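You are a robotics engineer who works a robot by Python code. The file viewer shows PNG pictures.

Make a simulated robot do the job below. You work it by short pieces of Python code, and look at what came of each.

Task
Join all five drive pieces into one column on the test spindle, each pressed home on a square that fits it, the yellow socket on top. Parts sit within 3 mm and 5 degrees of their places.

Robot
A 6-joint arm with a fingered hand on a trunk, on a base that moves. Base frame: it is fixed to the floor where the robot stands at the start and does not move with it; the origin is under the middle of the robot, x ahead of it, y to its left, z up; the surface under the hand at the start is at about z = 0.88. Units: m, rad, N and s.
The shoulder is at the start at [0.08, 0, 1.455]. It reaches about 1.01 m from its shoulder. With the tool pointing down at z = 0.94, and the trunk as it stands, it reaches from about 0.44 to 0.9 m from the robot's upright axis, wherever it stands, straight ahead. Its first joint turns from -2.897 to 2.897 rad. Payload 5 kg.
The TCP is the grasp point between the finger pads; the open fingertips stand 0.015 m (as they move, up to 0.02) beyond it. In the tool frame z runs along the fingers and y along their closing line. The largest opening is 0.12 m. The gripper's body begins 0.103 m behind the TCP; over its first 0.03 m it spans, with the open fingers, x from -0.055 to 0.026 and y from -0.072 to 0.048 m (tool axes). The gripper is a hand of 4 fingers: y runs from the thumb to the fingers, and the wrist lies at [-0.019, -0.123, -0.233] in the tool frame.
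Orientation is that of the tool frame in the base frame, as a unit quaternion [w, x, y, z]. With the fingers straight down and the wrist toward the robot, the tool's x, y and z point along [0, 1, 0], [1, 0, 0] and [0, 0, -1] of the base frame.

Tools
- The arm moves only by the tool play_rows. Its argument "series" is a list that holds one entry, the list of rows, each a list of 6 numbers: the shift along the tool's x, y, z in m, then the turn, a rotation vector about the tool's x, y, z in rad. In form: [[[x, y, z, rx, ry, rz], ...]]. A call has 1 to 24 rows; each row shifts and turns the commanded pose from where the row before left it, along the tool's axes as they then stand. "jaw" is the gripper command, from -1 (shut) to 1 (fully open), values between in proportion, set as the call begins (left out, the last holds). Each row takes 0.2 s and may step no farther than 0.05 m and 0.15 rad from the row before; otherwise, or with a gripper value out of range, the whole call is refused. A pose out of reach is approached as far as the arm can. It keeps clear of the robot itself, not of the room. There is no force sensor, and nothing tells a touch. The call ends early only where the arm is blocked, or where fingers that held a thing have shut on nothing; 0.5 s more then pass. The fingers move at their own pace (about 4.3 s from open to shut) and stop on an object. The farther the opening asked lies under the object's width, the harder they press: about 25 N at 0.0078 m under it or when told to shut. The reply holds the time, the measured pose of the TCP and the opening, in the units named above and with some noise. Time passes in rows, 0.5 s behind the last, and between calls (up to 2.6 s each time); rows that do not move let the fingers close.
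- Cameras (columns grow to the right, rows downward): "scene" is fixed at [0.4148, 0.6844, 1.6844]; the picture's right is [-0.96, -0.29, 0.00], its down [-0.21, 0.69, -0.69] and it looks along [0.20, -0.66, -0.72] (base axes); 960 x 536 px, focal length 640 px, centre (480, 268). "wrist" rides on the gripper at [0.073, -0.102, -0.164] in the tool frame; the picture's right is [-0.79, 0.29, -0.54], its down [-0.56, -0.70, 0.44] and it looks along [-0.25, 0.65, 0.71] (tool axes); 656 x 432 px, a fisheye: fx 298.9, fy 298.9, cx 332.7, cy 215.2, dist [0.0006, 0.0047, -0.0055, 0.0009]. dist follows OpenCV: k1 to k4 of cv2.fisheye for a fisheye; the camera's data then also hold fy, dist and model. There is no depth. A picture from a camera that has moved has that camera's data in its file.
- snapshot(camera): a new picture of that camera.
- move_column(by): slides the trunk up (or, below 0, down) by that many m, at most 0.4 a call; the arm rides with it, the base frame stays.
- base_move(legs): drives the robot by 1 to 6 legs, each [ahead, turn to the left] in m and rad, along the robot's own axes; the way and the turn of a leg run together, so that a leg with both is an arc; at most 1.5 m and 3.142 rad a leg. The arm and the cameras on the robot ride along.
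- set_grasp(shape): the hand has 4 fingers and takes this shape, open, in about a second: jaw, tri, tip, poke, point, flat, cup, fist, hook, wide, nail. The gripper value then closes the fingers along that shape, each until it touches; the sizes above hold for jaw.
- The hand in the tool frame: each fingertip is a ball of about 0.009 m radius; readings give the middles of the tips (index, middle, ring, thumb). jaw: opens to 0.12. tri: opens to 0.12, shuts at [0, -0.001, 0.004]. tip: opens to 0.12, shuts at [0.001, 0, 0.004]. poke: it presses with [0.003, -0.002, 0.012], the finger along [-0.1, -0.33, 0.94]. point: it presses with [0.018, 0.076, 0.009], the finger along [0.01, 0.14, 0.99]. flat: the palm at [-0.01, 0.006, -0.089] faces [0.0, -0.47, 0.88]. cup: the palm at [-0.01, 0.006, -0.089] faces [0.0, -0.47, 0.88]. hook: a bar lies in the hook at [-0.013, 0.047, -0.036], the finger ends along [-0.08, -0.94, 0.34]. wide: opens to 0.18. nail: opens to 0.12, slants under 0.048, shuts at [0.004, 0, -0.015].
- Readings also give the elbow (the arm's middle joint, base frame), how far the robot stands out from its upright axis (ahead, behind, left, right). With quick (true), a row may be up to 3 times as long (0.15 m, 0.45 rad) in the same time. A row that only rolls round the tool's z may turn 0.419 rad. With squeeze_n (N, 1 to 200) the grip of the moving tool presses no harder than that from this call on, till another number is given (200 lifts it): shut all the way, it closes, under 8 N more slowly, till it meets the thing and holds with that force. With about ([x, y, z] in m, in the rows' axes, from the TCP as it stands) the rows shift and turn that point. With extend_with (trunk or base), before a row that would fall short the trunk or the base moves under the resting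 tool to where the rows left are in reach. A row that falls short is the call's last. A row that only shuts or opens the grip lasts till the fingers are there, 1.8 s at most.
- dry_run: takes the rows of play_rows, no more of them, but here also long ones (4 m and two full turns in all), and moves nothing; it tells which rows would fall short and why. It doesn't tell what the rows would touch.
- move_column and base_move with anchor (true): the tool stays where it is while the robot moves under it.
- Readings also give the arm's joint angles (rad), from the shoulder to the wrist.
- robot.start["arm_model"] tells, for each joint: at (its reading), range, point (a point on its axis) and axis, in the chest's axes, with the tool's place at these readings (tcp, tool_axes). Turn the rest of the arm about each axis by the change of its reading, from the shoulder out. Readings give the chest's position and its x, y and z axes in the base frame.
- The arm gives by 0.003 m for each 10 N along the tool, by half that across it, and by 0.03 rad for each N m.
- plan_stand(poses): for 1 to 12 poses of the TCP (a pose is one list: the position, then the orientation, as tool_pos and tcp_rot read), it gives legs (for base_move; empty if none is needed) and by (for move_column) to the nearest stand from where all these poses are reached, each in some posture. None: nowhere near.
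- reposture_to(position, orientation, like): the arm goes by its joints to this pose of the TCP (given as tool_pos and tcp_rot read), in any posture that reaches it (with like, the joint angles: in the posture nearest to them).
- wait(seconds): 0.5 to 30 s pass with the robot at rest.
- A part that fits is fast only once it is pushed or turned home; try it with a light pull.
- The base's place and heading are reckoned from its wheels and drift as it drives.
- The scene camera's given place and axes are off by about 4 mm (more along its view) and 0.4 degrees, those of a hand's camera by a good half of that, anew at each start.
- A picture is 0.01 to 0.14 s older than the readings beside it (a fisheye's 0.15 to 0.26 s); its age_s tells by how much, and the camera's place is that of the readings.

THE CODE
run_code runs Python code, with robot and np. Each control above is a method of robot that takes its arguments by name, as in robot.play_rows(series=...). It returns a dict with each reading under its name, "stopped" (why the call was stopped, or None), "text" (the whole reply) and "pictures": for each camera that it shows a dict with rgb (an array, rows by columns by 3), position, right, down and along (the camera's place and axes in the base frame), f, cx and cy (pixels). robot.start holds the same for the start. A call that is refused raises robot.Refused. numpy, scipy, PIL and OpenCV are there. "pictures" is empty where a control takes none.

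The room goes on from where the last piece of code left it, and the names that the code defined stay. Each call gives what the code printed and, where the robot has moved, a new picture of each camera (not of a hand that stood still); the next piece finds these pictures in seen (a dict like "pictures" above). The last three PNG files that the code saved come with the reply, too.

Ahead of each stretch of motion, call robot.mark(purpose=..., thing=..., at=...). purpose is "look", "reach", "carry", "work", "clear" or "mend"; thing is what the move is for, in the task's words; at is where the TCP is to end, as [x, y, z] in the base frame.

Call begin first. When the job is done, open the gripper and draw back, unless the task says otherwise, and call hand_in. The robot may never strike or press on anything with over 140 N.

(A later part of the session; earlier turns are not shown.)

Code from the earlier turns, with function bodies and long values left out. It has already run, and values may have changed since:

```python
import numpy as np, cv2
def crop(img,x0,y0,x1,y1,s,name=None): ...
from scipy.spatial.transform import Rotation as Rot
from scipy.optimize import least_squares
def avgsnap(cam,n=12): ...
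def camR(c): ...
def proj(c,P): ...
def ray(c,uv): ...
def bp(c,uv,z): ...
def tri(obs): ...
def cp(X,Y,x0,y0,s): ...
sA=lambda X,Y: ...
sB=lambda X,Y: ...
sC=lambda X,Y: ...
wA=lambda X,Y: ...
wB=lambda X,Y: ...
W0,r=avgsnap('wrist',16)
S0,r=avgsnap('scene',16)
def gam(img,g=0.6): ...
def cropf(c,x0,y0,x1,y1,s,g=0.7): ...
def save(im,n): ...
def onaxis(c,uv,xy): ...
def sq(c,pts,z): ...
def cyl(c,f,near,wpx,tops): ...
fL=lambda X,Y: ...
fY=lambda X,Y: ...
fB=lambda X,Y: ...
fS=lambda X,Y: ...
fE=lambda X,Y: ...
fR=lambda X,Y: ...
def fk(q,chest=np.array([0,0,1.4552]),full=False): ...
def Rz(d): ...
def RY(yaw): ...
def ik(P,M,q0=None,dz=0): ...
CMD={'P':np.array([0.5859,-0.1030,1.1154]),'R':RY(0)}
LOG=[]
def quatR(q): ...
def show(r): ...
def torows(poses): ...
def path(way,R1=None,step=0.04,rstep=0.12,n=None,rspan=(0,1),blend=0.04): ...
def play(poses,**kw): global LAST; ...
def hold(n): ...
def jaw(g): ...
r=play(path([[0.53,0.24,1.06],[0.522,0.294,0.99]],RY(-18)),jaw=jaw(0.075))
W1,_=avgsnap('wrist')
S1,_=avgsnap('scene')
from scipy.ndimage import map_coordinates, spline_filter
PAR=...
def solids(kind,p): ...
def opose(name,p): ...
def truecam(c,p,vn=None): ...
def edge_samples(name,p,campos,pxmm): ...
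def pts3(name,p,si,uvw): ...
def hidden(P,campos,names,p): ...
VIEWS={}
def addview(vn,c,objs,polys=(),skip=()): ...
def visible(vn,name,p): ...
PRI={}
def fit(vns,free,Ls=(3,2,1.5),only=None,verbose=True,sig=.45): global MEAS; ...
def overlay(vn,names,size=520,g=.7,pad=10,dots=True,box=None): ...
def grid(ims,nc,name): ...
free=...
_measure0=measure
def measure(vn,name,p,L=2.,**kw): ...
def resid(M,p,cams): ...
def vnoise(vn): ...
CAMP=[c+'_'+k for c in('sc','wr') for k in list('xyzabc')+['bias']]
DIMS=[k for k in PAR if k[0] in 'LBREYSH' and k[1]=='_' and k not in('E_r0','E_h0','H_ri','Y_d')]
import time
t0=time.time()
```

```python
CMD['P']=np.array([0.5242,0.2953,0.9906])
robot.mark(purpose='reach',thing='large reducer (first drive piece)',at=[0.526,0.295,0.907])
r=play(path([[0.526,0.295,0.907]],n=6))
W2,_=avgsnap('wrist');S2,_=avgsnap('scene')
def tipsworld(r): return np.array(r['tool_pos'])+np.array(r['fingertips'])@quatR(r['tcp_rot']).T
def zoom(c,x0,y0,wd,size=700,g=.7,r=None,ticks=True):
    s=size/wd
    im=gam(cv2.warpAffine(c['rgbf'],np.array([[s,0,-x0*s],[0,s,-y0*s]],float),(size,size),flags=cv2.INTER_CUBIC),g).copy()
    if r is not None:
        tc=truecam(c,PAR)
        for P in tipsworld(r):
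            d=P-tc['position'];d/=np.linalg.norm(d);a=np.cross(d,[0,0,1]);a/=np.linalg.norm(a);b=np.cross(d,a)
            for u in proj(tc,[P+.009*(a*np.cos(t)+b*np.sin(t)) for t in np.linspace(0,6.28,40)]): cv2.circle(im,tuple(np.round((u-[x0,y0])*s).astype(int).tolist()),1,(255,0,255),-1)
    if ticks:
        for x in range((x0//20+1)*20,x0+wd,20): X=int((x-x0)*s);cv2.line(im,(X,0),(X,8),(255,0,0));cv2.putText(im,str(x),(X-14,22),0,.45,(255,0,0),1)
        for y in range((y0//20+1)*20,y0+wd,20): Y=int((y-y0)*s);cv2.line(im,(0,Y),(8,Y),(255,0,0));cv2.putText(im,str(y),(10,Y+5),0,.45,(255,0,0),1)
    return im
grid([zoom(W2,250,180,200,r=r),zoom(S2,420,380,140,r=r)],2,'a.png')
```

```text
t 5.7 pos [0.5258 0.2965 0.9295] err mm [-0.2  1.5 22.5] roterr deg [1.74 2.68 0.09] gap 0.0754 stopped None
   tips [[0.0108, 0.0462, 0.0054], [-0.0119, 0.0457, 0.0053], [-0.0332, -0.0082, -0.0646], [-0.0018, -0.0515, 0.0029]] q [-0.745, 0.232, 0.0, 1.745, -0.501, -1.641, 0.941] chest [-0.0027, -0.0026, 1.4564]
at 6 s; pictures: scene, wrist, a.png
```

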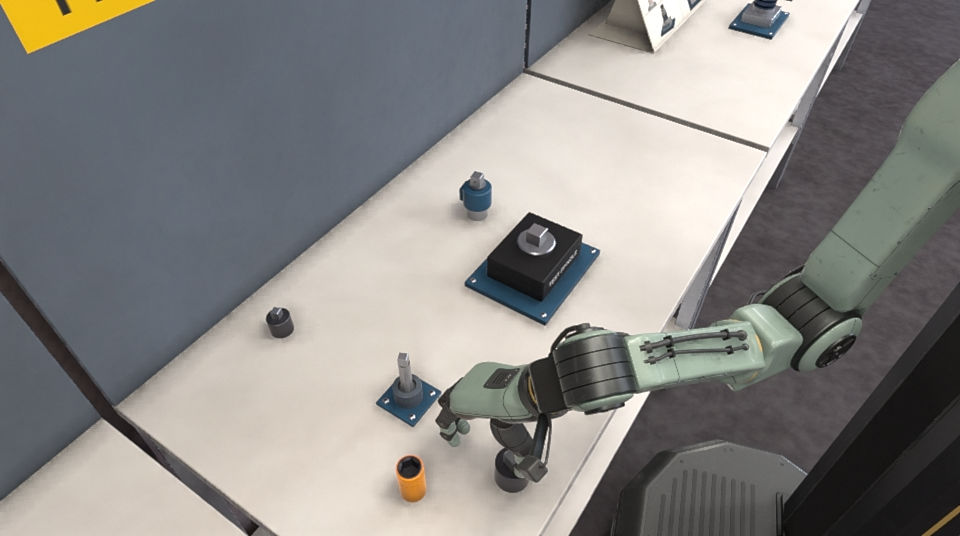

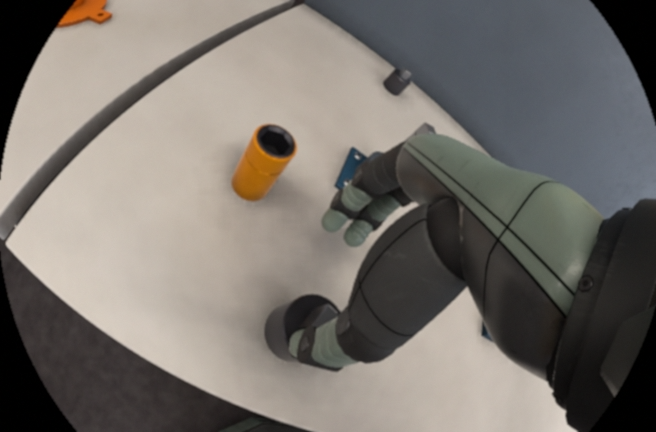

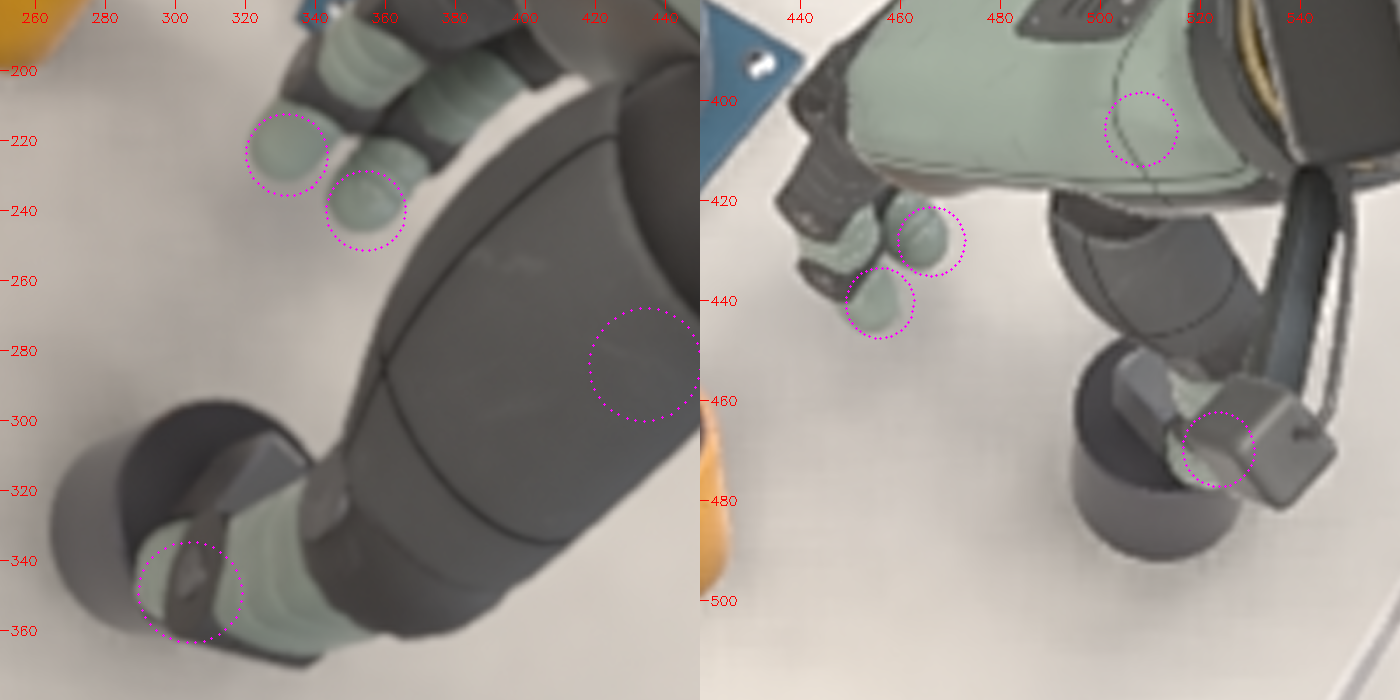

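```python
def newobj(n,x,y,w,z=None,tilt=False):
    PAR.update({n+'_x':x,n+'_y':y,n+'_w':w});f=[n+'_x',n+'_y',n+'_w']
    if z is not None: PAR[n+'_z']=z;f.append(n+'_z')
    if tilt: PAR[n+'_tx']=0;PAR[n+'_ty']=0;f+=[n+'_tx',n+'_ty']
    return f
P=bp(truecam(S2,PAR),(511.5,463),.919)*1e3;print(P)
fr=newobj('L2',P[0],P[1],45)
HANDW=[(335,305),(352,255),(318,232),(322,185),(410,128),(656,190),(656,432),(540,385),(497,352),(465,293),(420,328),(350,370)]
addview('W2',W2,['L2','R','Y'],polys=[HANDW,[(285,340),(295,325),(315,322),(340,308),(370,370),(290,372)]])
addview('S2',S2,['L2','R','Y','S','B'],polys=[[(510,470),(514,452),(505,446),(488,440),(488,410),(560,410),(560,485),(520,482)]])
fit(['S2','W2'],fr+vnoise('W2'),Ls=(5,3,2,1.5),verbose=2)
grid([overlay('S2',['L2']),overlay('W2',['L2']),overlay('W2','Y')],3,'a.png')
print(np.abs(S1['rgbf']-S0['rgbf'])[435:485,470:510].mean())
```

```text
[494.3472 300.989  919.    ]
L2_x=493.52±0.08, L2_y=298.45±0.09, L2_w=53.32±1.19, W2_nx=0.24±0.17, W2_ny=-0.63±0.17, W2_nz=-1.46±0.19, W2_na=0.13±0.04, W2_nb=0.14±0.04, W2_nc=0.19±0.04
S2/L2:103,0.18 S2/R:105,0.10 S2/Y:151,0.35 S2/S:524,0.11 S2/B:155,0.12 W2/L2:118,0.13 W2/R:72,0.57 W2/Y:185,0.28
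19.626406
at 6 s; pictures: a.png
```

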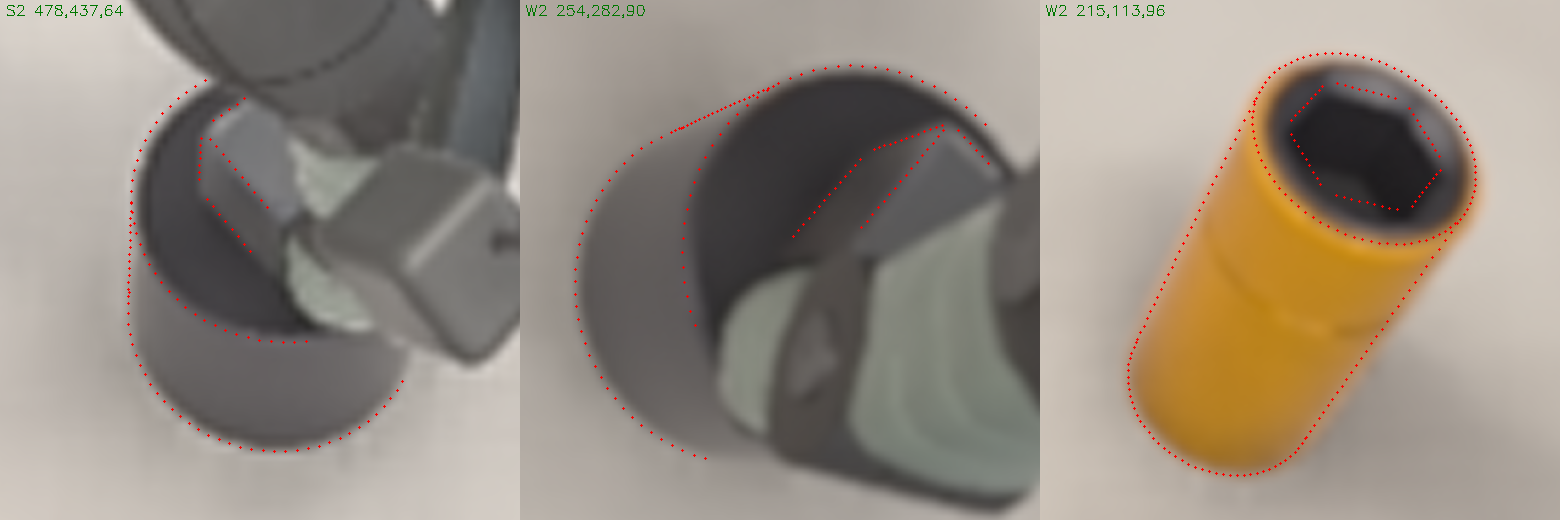

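```python
robot.mark(purpose='mend',thing='large reducer (first drive piece)',at=[0.4935,0.2985,0.950])
r=play(path([[0.526,0.295,0.952],[0.4935,0.2985,0.950]],n=7,blend=0.012))
W3,_=avgsnap('wrist');S3,_=avgsnap('scene')
grid([zoom(W3,250,180,200,r=r),zoom(S3,440,380,140,r=r)],2,'a.png')
```

```text
t 7.5 pos [0.493  0.2966 0.95  ] err mm [-0.5 -1.9  0. ] roterr deg [-0.12 -0.23 -0.07] gap 0.0751 stopped None
   tips [[0.0108, 0.0462, 0.0054], [-0.0119, 0.0457, 0.0053], [-0.0332, -0.0082, -0.0646], [0.0008, -0.0479, 0.0029]] q [-0.833, 0.176, 0.0, 1.871, -0.592, -1.717, 0.96] chest [-0.0008, 0.0001, 1.4548]
at 8 s; pictures: scene, wrist, a.png
```

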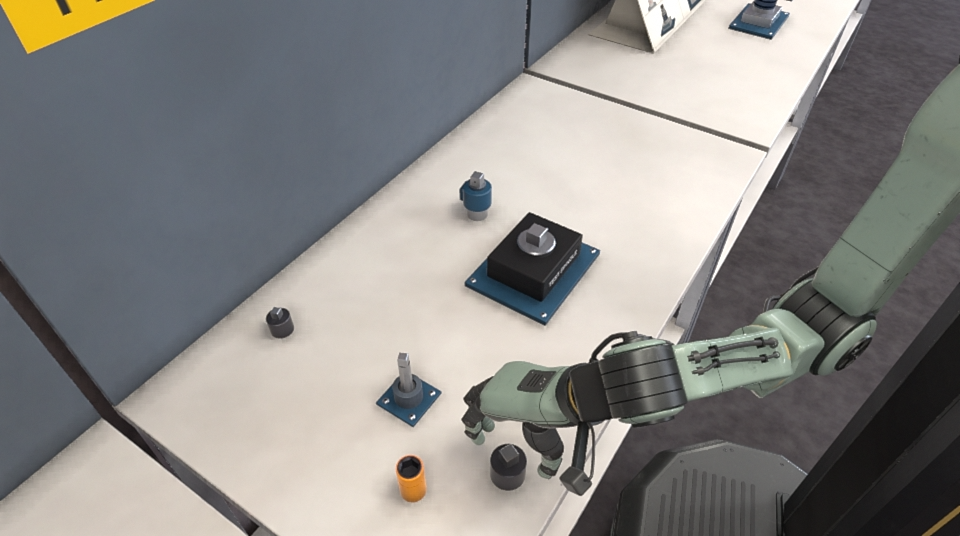

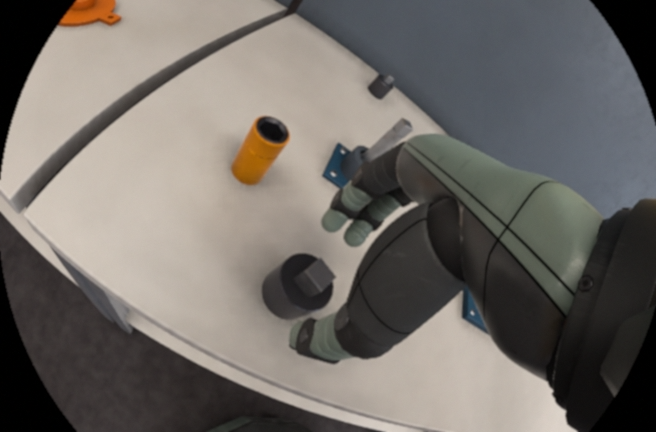

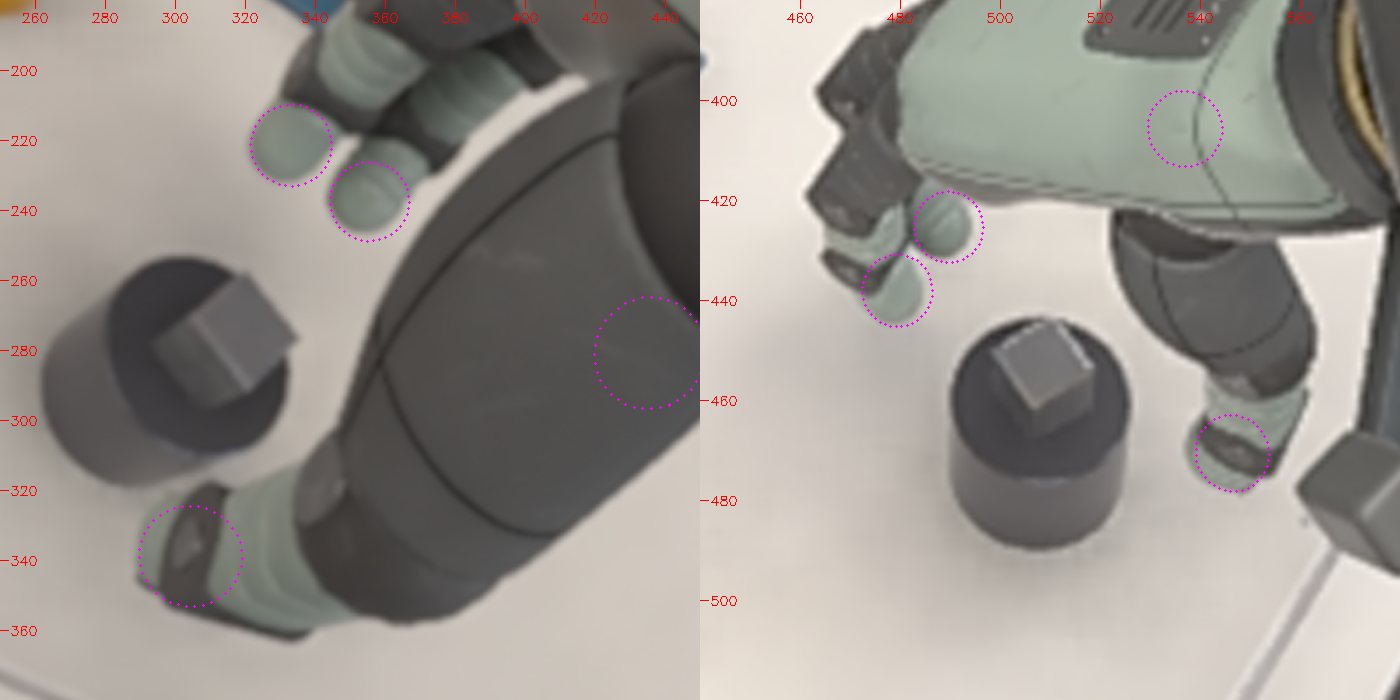

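```python
P=bp(truecam(S3,PAR),(508,459.5),.919)*1e3
fr=newobj('L3',P[0],P[1],53)
THUMB75=[(285,352),(287,324),(308,314),(335,305),(350,370)]
addview('W3',W3,['L3','R','Y','E','H'],polys=[HANDW,THUMB75,[(330,190),(365,165),(405,138),(420,150),(350,215)]],skip=[('E',0),('E',1,0)])
addview('S3',S3,['L3'])
fit(['S3','W3'],fr+vnoise('W3'),Ls=(4,3,2,1.5),verbose=2)
grid([overlay('S3',['L3']),overlay('W3',['L3']),overlay('W3','Y'),overlay('W3','EH'),overlay('W3','R')],3,'a.png')
```

```text
L3_x=499.89±0.06, L3_y=297.42±0.07, L3_w=48.90±0.73, W3_nx=0.54±0.16, W3_ny=-1.46±0.16, W3_nz=-0.26±0.16, W3_na=0.13±0.03, W3_nb=0.04±0.03, W3_nc=0.12±0.03
S3/L3:181,0.09 W3/L3:190,0.14 W3/R:65,0.13 W3/Y:178,0.34 W3/E:52,0.31 W3/H:62,0.14
at 8 s; pictures: a.png
```

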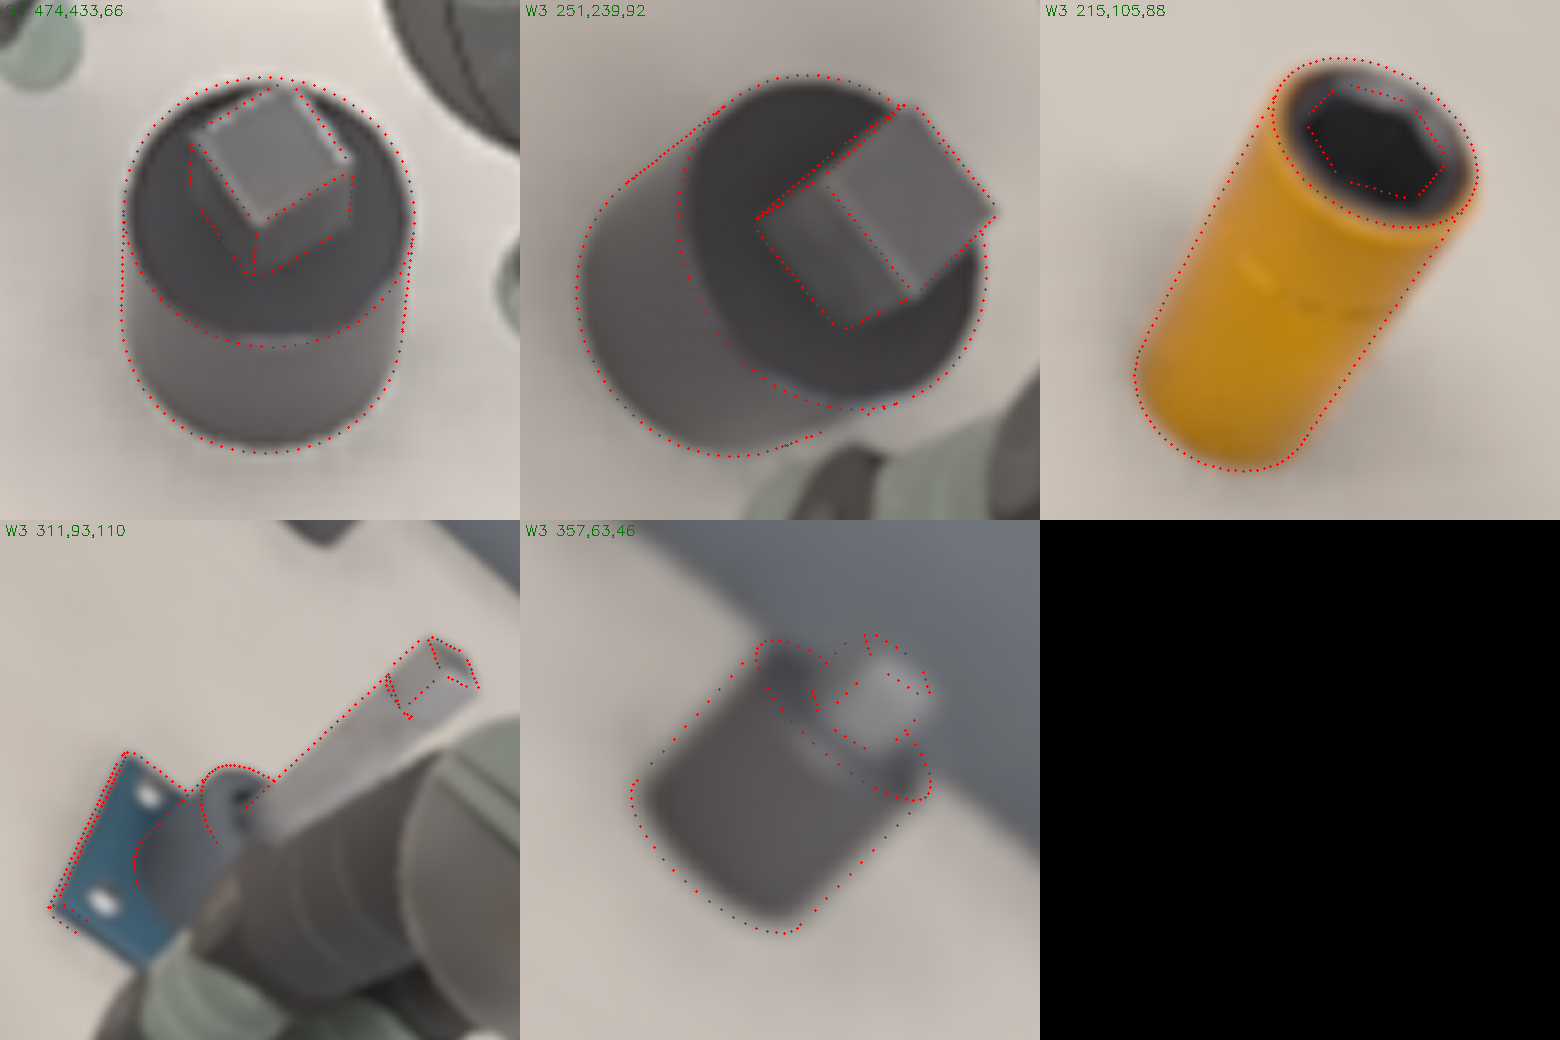

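```python
robot.mark(purpose='reach',thing='large reducer (first drive piece)',at=[0.4995,0.2975,0.907])
r=play(path([[0.500,0.299,0.935],[0.500,0.299,0.907]],n=5,blend=0.01))
S4,_=avgsnap('scene',4)
d=np.abs(S4['rgbf']-S3['rgbf'])[478:494,492:522].mean();print('change',d)
if abs(r['tool_pos'][2]-.907)<.003 and d<20:
    r=play(hold(1),jaw=-1,squeeze_n=40)
W4,_=avgsnap('wrist');S4,_=avgsnap('scene')
grid([zoom(W4,250,180,200,r=r),zoom(S4,440,380,140,r=r)],2,'a.png')
```

```text
t 8.9 pos [0.4983 0.2982 0.906 ] err mm [-1.7 -0.8 -1. ] roterr deg [-0.16  0.03 -0.14] gap 0.0751 stopped None
   tips [[0.0108, 0.0462, 0.0054], [-0.0119, 0.0457, 0.0053], [-0.0332, -0.0082, -0.0646], [-0.0003, -0.0482, 0.0043]] q [-0.822, 0.155, 0.0, 1.765, -0.581, -1.609, 1.021] chest [-0.0006, 0.0002, 1.4548]
change 5.636053
t 11.0 pos [0.4983 0.2982 0.9059] err mm [-1.7 -0.8 -1.1] roterr deg [-0.19 -0.13 -0.14] gap 0.0369 stopped None
   tips [[0.0106, 0.0264, 0.0056], [-0.0109, 0.0273, 0.0039], [-0.0325, -0.0078, -0.0713], [0.0007, -0.0325, 0.0031]] q [-0.822, 0.155, 0.0, 1.765, -0.581, -1.607, 1.021] chest [-0.0006, 0.0002, 1.4548]
at 11 s; pictures: scene, wrist, a.png
```

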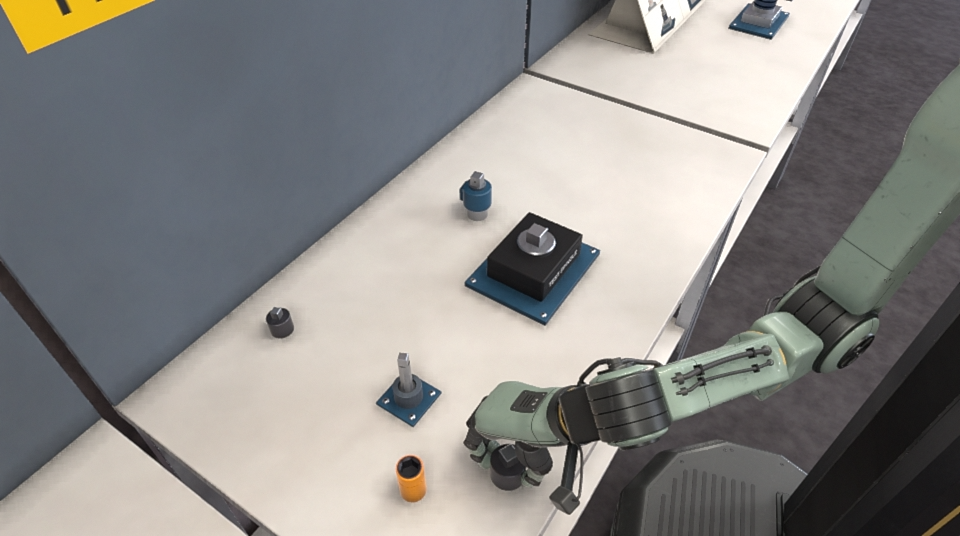

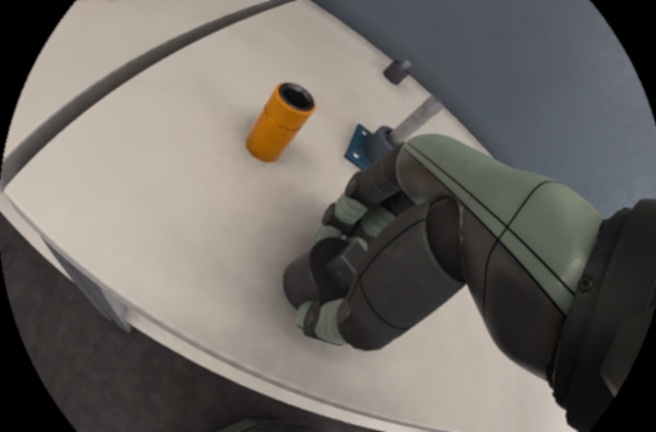

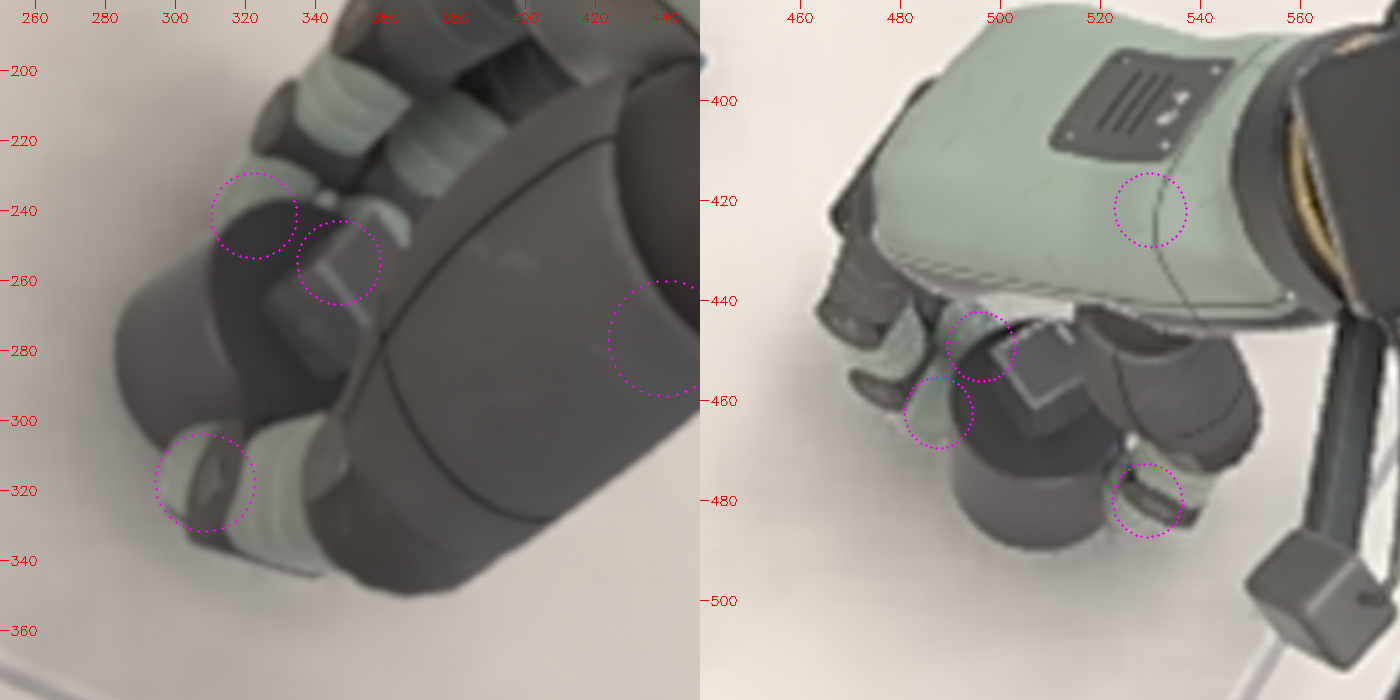

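```python
fr=newobj('L4',499.9,297.4,49,880,True)
HANDR=[(410,128),(656,190),(656,432),(540,385),(497,352),(465,293),(420,332),(370,355),(335,348),(300,340),(291,320),(297,305),(310,298),(322,300),(342,294),(352,280),(358,262),(366,246),(380,230),(345,232),(318,232),(322,205),(350,175),(400,145)]
addview('W4',W4,['L4','R','Y','E','H'],polys=[HANDR],skip=[('E',0),('E',1,0)])
addview('S4',S4,['L4'],polys=[[(513,438),(513,452),(518,463),(523,468),(519,478),(520,488),(550,490),(555,438)]])
fit(['S4','W4'],fr+vnoise('W4'),Ls=(3,2,1.5),verbose=2)
grid([overlay('S4',['L4']),overlay('W4',['L4']),overlay('W4','EH')],3,'a.png')
def inhand(n,r):
    O,T,w=opose(n,PAR);R=quatR(r['tcp_rot']);return R.T@(O-np.array(r['tool_pos'])*1e3),R.T@T@Rz(w)
print(inhand('L4',r))
```

```text
L4_x=499.71±0.16, L4_y=297.31±0.16, L4_w=48.94±0.99, L4_z=879.76±0.35, L4_tx=0.12±0.18, L4_ty=0.18±0.22, W4_nx=-0.37±0.14, W4_ny=-1.02±0.16, W4_nz=0.03±0.20, W4_na=-0.07±0.03, W4_nb=-0.07±0.03, W4_nc=0.19±0.03
S4/L4:127,0.17 W4/L4:116,0.19 W4/R:57,0.13 W4/Y:186,0.45 W4/E:62,0.22 W4/H:94,0.27
(array([-0.3449,  1.5304, 26.1481]), array([[ 0.921 ,  0.3895, -0.0033],
       [ 0.3895, -0.921 ,  0.0068],
       [-0.0004, -0.0075, -1.    ]]))
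at 11 s; pictures: a.png
```

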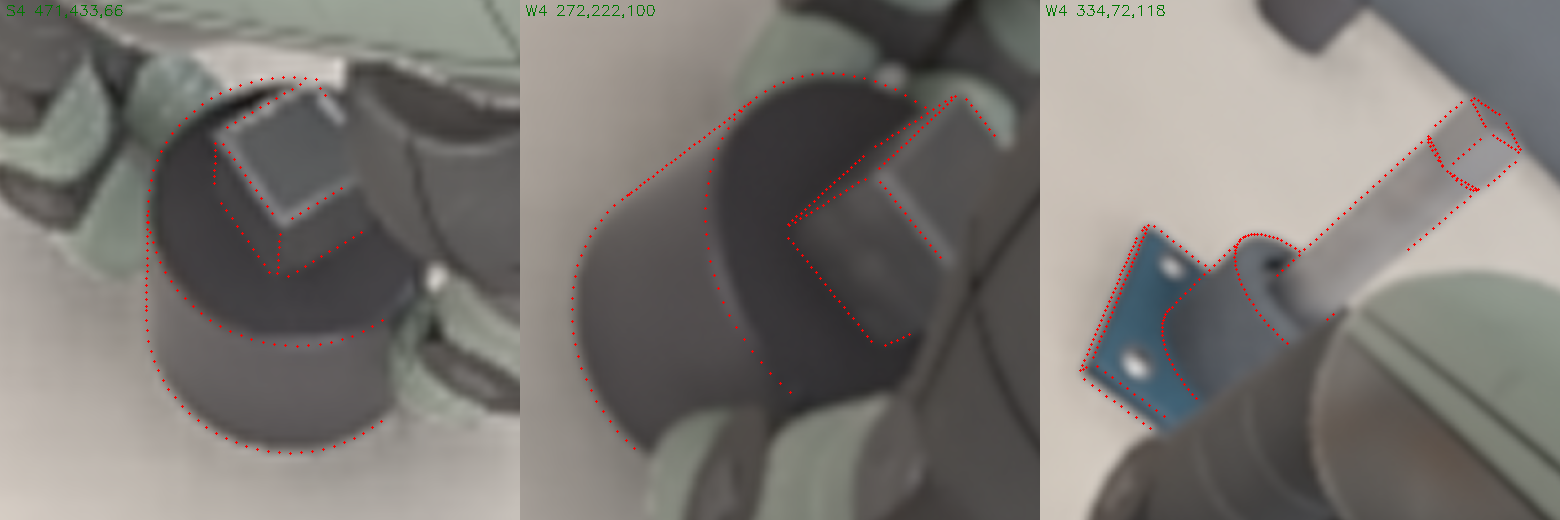

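```python
CMD['P']=CMD['P']+np.array([-1.2,-1.0,-0.5])*1e-3
robot.mark(purpose='carry',thing='large reducer (first drive piece)',at=[0.554,-0.082,1.009])
r=play(path([[0.499,0.29,1.03],[0.554,-0.0823,1.035],[0.554,-0.0823,1.009]],RY(6.3),rspan=(.15,.9),blend=.07))
W5,_=avgsnap('wrist');S5,_=avgsnap('scene')
grid([zoom(W5,220,180,200,r=r),zoom(S5,470,150,140,r=r)],2,'a.png')
```

```text
t 14.3 pos [ 0.5535 -0.0825  1.0077] err mm [-0.5 -0.2 -1.3] roterr deg [-0.01  0.16 -0.14] gap 0.0362 stopped None
   tips [[0.0106, 0.0264, 0.0056], [-0.0117, 0.0277, 0.0045], [-0.0333, -0.006, -0.078], [0.0007, -0.0325, 0.0031]] q [0.316, 0.115, 0.0, 2.143, 0.251, -1.658, -0.325] chest [-0.0002, 0.0004, 1.4557]
at 14 s; pictures: scene, wrist, a.png
```

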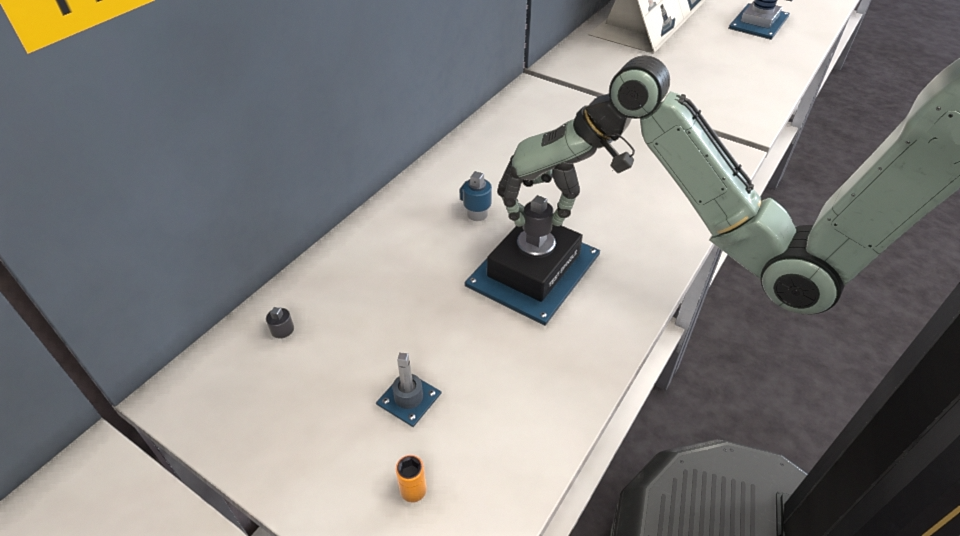

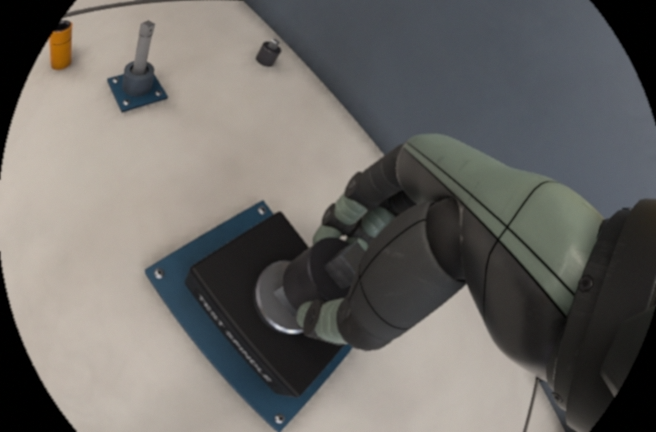

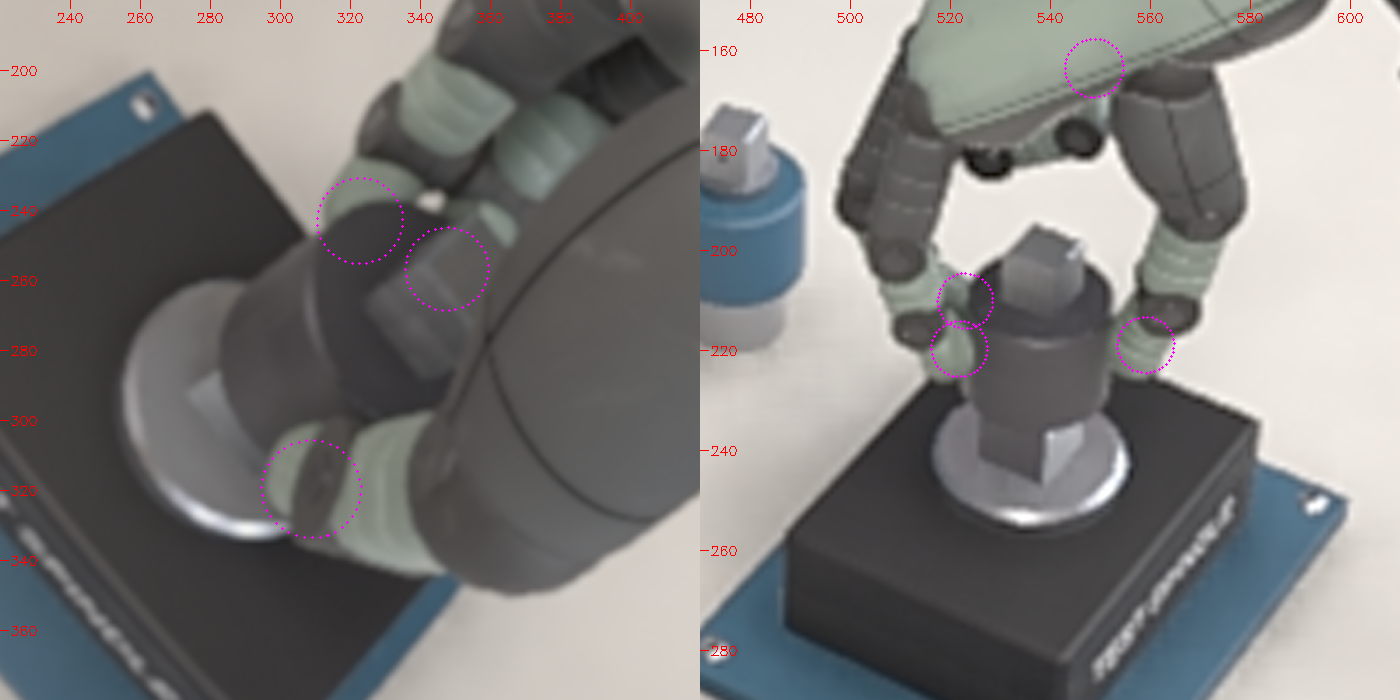

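```python
def vnoise(vn):
    out=[]
    for k in 'xyzabc':
        n=f'{vn}_n{k}';PAR.setdefault(n,0.);PRI[n]=(0,.5 if k in 'xyz' else .1);out.append(n)
    return out
F5=newobj('L5',555,-82.5,73.3,981.5,True)
addview('W5',W5,['L5','S','R','E','H'],polys=[HANDR],skip=[('E',0),('E',1,0),('S',2,0)])
addview('S5',S5,['L5','S'],polys=[[(495,170),(527,200),(526,215),(527,228),(510,230)],[(553,208),(556,190),(580,170),(575,232),(551,229)]],skip=[('S',2,0)])
fit(['S5','W5'],F5+vnoise('W5'),Ls=(3,2,1.5),verbose=2)
WV=['W0','W1','W3','W4','W5']
t0=time.time()
fit(['S0','S3','S4','S5']+WV,CAMP+['zt']+DIMS+sum([vnoise(v) for v in WV],[])+F5+['L3_x','L3_y','L3_w']+['L4_'+k for k in('x','y','z','w','tx','ty')],Ls=(2,1.5),sig=.8,verbose=2);print(time.time()-t0)
grid([overlay('S5',['L5'],750,box=(495,190,80)),overlay('W5',['L5'],750,box=(245,220,130))],2,'a.png')
print(inhand('L5',r))
```

```text
L5_x=556.12±0.22, L5_y=-83.56±0.15, L5_w=67.80±1.40, L5_z=981.62±0.24, L5_tx=-0.61±0.24, L5_ty=0.92±0.29, W5_nx=0.85±0.18, W5_ny=-0.50±0.18, W5_nz=-1.41±0.14, W5_na=0.05±0.03, W5_nb=-0.00±0.04, W5_nc=0.02±0.02
S5/L5:106,0.38 S5/S:383,0.14 W5/L5:129,0.16 W5/S:314,0.30 W5/R:82,0.13 W5/E:69,0.14 W5/H:168,0.09
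sc_x=-4.34±2.05, sc_y=-2.61±2.06, sc_z=-7.61±2.26, sc_a=-0.14±0.07, sc_b=-0.01±0.09, sc_c=0.01±0.09, sc_bias=0.88±0.09, wr_x=0.64±1.73, wr_y=0.31±1.73, wr_z=2.06±1.78, wr_a=0.06±0.08, wr_b=-0.06±0.07, wr_c=0.18±0.09, wr_bias=1.39±0.14, zt=879.61±1.94, L_r=23.88±0.10, L_h=39.10±0.34, L_a=9.50±0.08, L_s=19.67±0.23, B_r1=19.77±0.40, B_h1=28.82±0.70, B_r2=26.51±0.28, B_h2=70.79±0.70, B_r3=13.06±0.93, B_h=73.75±2.68, B_a=9.47±0.38, B_s=21.03±2.68, R_r=18.74±0.16, R_h=33.74±0.39, R_a=6.19±0.24, R_s=14.41±0.65, E_r=8.51±0.10, E_h=85.21±1.54, E_a=6.39±0.12, E_s=14.16±1.53, Y_r=16.48±0.09, Y_h=64.38±0.28, Y_x=11.69±0.23, S_px=79.53±0.19, S_py=99.36±0.22, S_ph=11.90±0.33, S_bx=53.84±0.15, S_by=68.46±0.21, S_bh=60.92±0.41, S_r=31.33±0.12, S_d0=69.67±0.44, S_h=69.74±0.38, S_a=12.35±0.21, S_s=24.51±0.49, S_dy=1.14±1.32, H_p=34.66±0.19, H_ph=5.51±0.34, H_r=21.04±0.14, H_h=35.34±0.30, L_x=525.87±1.59, L_y=295.61±1.57, L_w=45.33±1.26, B_x=693.17±1.68, B_y=-193.52±1.68, B_w=83.50±2.07, R_x=911.09±1.39, R_y=165.67±1.27, R_w=2.22±2.59, E_x=668.70±1.45, E_y=226.99±1.43, E_w=9.79±2.40, Y_px=612.03±1.51, Y_py=356.04±1.47, Y_w=40.71±2.80, S_x=555.01±1.67, S_y=-81.59±1.64, S_w=-16.64±0.12, H_x=668.71±1.47, H_y=227.16±1.42, H_w=-16.70±0.38, W0_nx=-0.46±0.42, W0_ny=0.04±0.41, W0_nz=0.51±0.37, W0_na=0.02±0.06, W0_nb=-0.02±0.07, W0_nc=-0.09±0.06, W1_nx=0.15±0.36, W1_ny=0.71±0.36, W1_nz=0.06±0.35, W1_na=-0.09±0.06, W1_nb=0.01±0.06, W1_nc=0.00±0.06, W3_nx=0.46±0.35, W3_ny=-0.58±0.35, W3_nz=-0.08±0.35, W3_na=0.11±0.06, W3_nb=0.06±0.07, W3_nc=0.03±0.07, W4_nx=-0.64±0.36, W4_ny=0.13±0.35, W4_nz=0.28±0.38, W4_na=-0.07±0.06, W4_nb=-0.03±0.07, W4_nc=0.08±0.07, W5_nx=0.52±0.39, W5_ny=-0.29±0.40, W5_nz=-0.69±0.37, W5_na=0.05±0.06, W5_nb=-0.02±0.07, W5_nc=-0.00±0.06, L5_x=555.88±1.68, L5_y=-82.83±1.65, L5_w=67.54±1.53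, L5_z=980.94±1.94, L5_tx=-0.82±0.37, L5_ty=0.95±0.52, L3_x=499.04±1.62, L3_y=297.93±1.60, L3_w=48.58±1.22, L4_x=498.97±1.65, L4_y=297.58±1.62, L4_z=878.87±2.02, L4_w=49.29±1.88, L4_tx=0.10±0.34, L4_ty=0.20±0.39
S0/L:178,0.14 S0/B:151,0.12 S0/R:108,0.11 S0/E:62,0.19 S0/Y:146,0.34 S0/S:530,0.12 S0/H:120,0.11 S3/L3:182,0.10 S4/L4:129,0.16 S5/L5:104,0.27 S5/S:390,0.15 W0/L:23,0.21 W0/B:101,0.15 W0/R:78,0.09 W0/E:52,0.13 W0/Y:30,0.33 W0/S:496,0.17 W0/H:73,0.15 W1/L:175,0.14 W1/R:79,0.11 W1/Y:170,0.23 W1/S:141,0.21 W1/H:29,0.07 W3/L3:193,0.11 W3/R:65,0.10 W3/Y:179,0.29 W3/E:55,0.14 W3/H:62,0.12 W4/L4:117,0.20 W4/R:60,0.11 W4/Y:186,0.29 W4/E:60,0.12 W4/H:94,0.13 W5/L5:149,0.18 W5/S:312,0.22 W5/R:82,0.11 W5/E:70,0.09 W5/H:167,0.09
27.553845643997192
(array([-0.589 ,  2.4065, 26.7516]), array([[ 0.8776,  0.4791,  0.0125],
       [ 0.479 , -0.8777,  0.0153],
       [ 0.0183, -0.0074, -0.9998]]))
at 14 s; pictures: a.png
```

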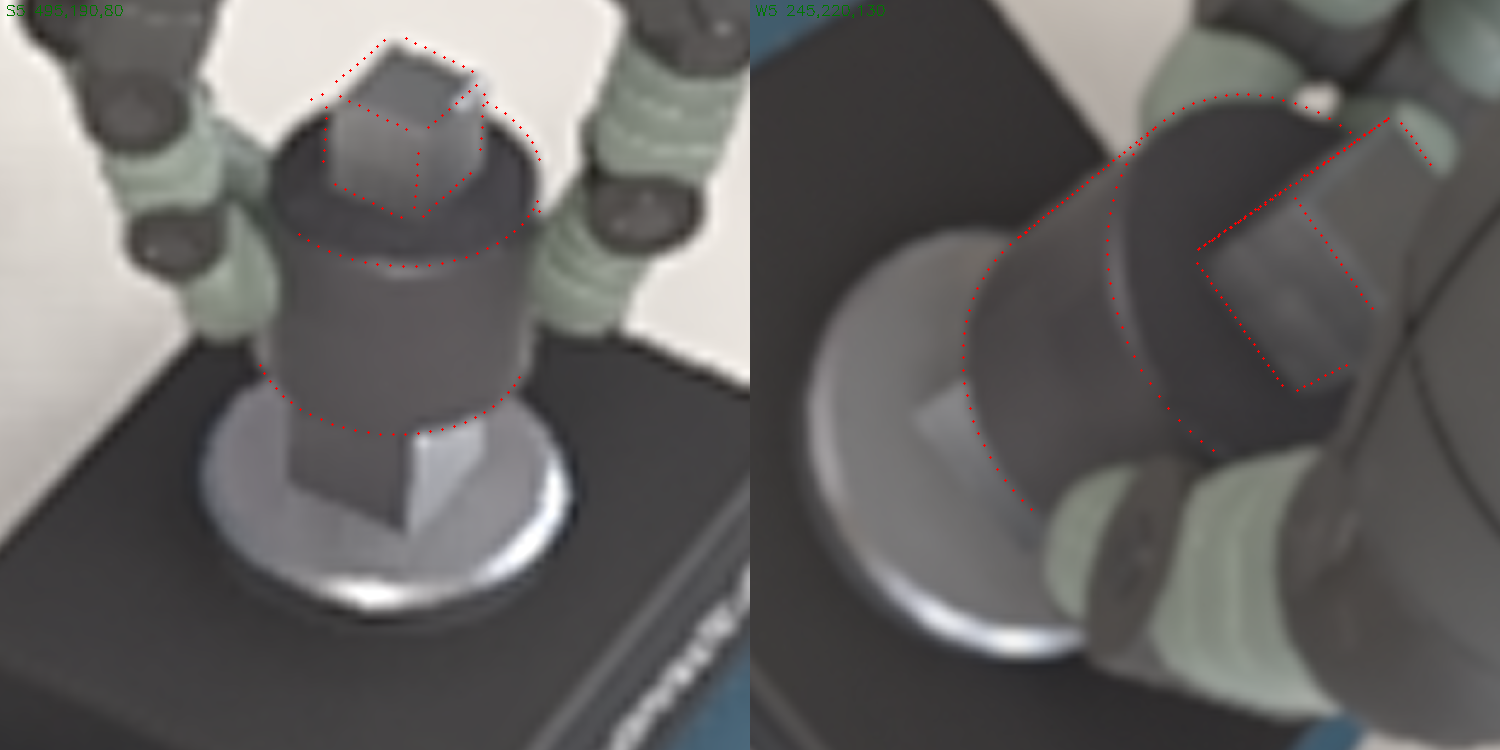

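```python
def zc(c,x0,y0,wd,size=700,lo=20,hi=120):
    q=dict(c);q['rgbf']=np.clip((c['rgbf']-lo)/(hi-lo)*255,0,255);return zoom(q,x0,y0,wd,size,g=1)
grid([zc(W4,275,220,100,750),zc(W5,275,220,100,750)],2,'a.png')
def ortho(c,vn,ctr,z,half=20,size=500,lo=20,hi=220,lines=None):
    tc=truecam(c,PAR,vn);a=np.linspace(-half,half,size);X,Y=np.meshgrid(ctr[0]+a,ctr[1]-a)
    uv=proj(tc,np.c_[X.ravel(),Y.ravel(),np.full(X.size,z)]*1e-3).astype(np.float32)
    im=cv2.remap(c['rgbf'],uv[:,0].reshape(X.shape),uv[:,1].reshape(X.shape),cv2.INTER_CUBIC)
    im=np.clip((im-lo)/(hi-lo)*255,0,255).astype(np.uint8)
    for (h,w,col) in (lines or []):
        C=(Rz(w)[:2,:2]@np.array([[1,1],[-1,1],[-1,-1],[1,-1]]).T*h).T
        cv2.polylines(im,[np.round(np.c_[C[:,0],-C[:,1]]*size/2/half+size/2).astype(np.int32)],True,col,1)
    return im
grid([ortho(S3,None,(499,298),938.4,hi=160,lines=[(13,48.6,(255,0,0))]),ortho(W3,'W3',(499,298),938.4,hi=120,lines=[(13,48.6,(255,0,0))]),ortho(W4,'W4',(499,298),938.,hi=120,lines=[(13,48.6,(255,0,0))]),
ortho(S5,None,(556.8,-82),1039.7,hi=160,lines=[(13,67.5,(255,0,0))]),ortho(W5,'W5',(556.8,-82),1039.7,hi=120,lines=[(13,67.5,(255,0,0))]),ortho(W0,'W0',(555,-81.6),973.9,lo=60,hi=170,lines=[(16,73.3,(255,0,0))])],3,'b.png')
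```

```text
at 14 s; pictures: a.png, b.png
```

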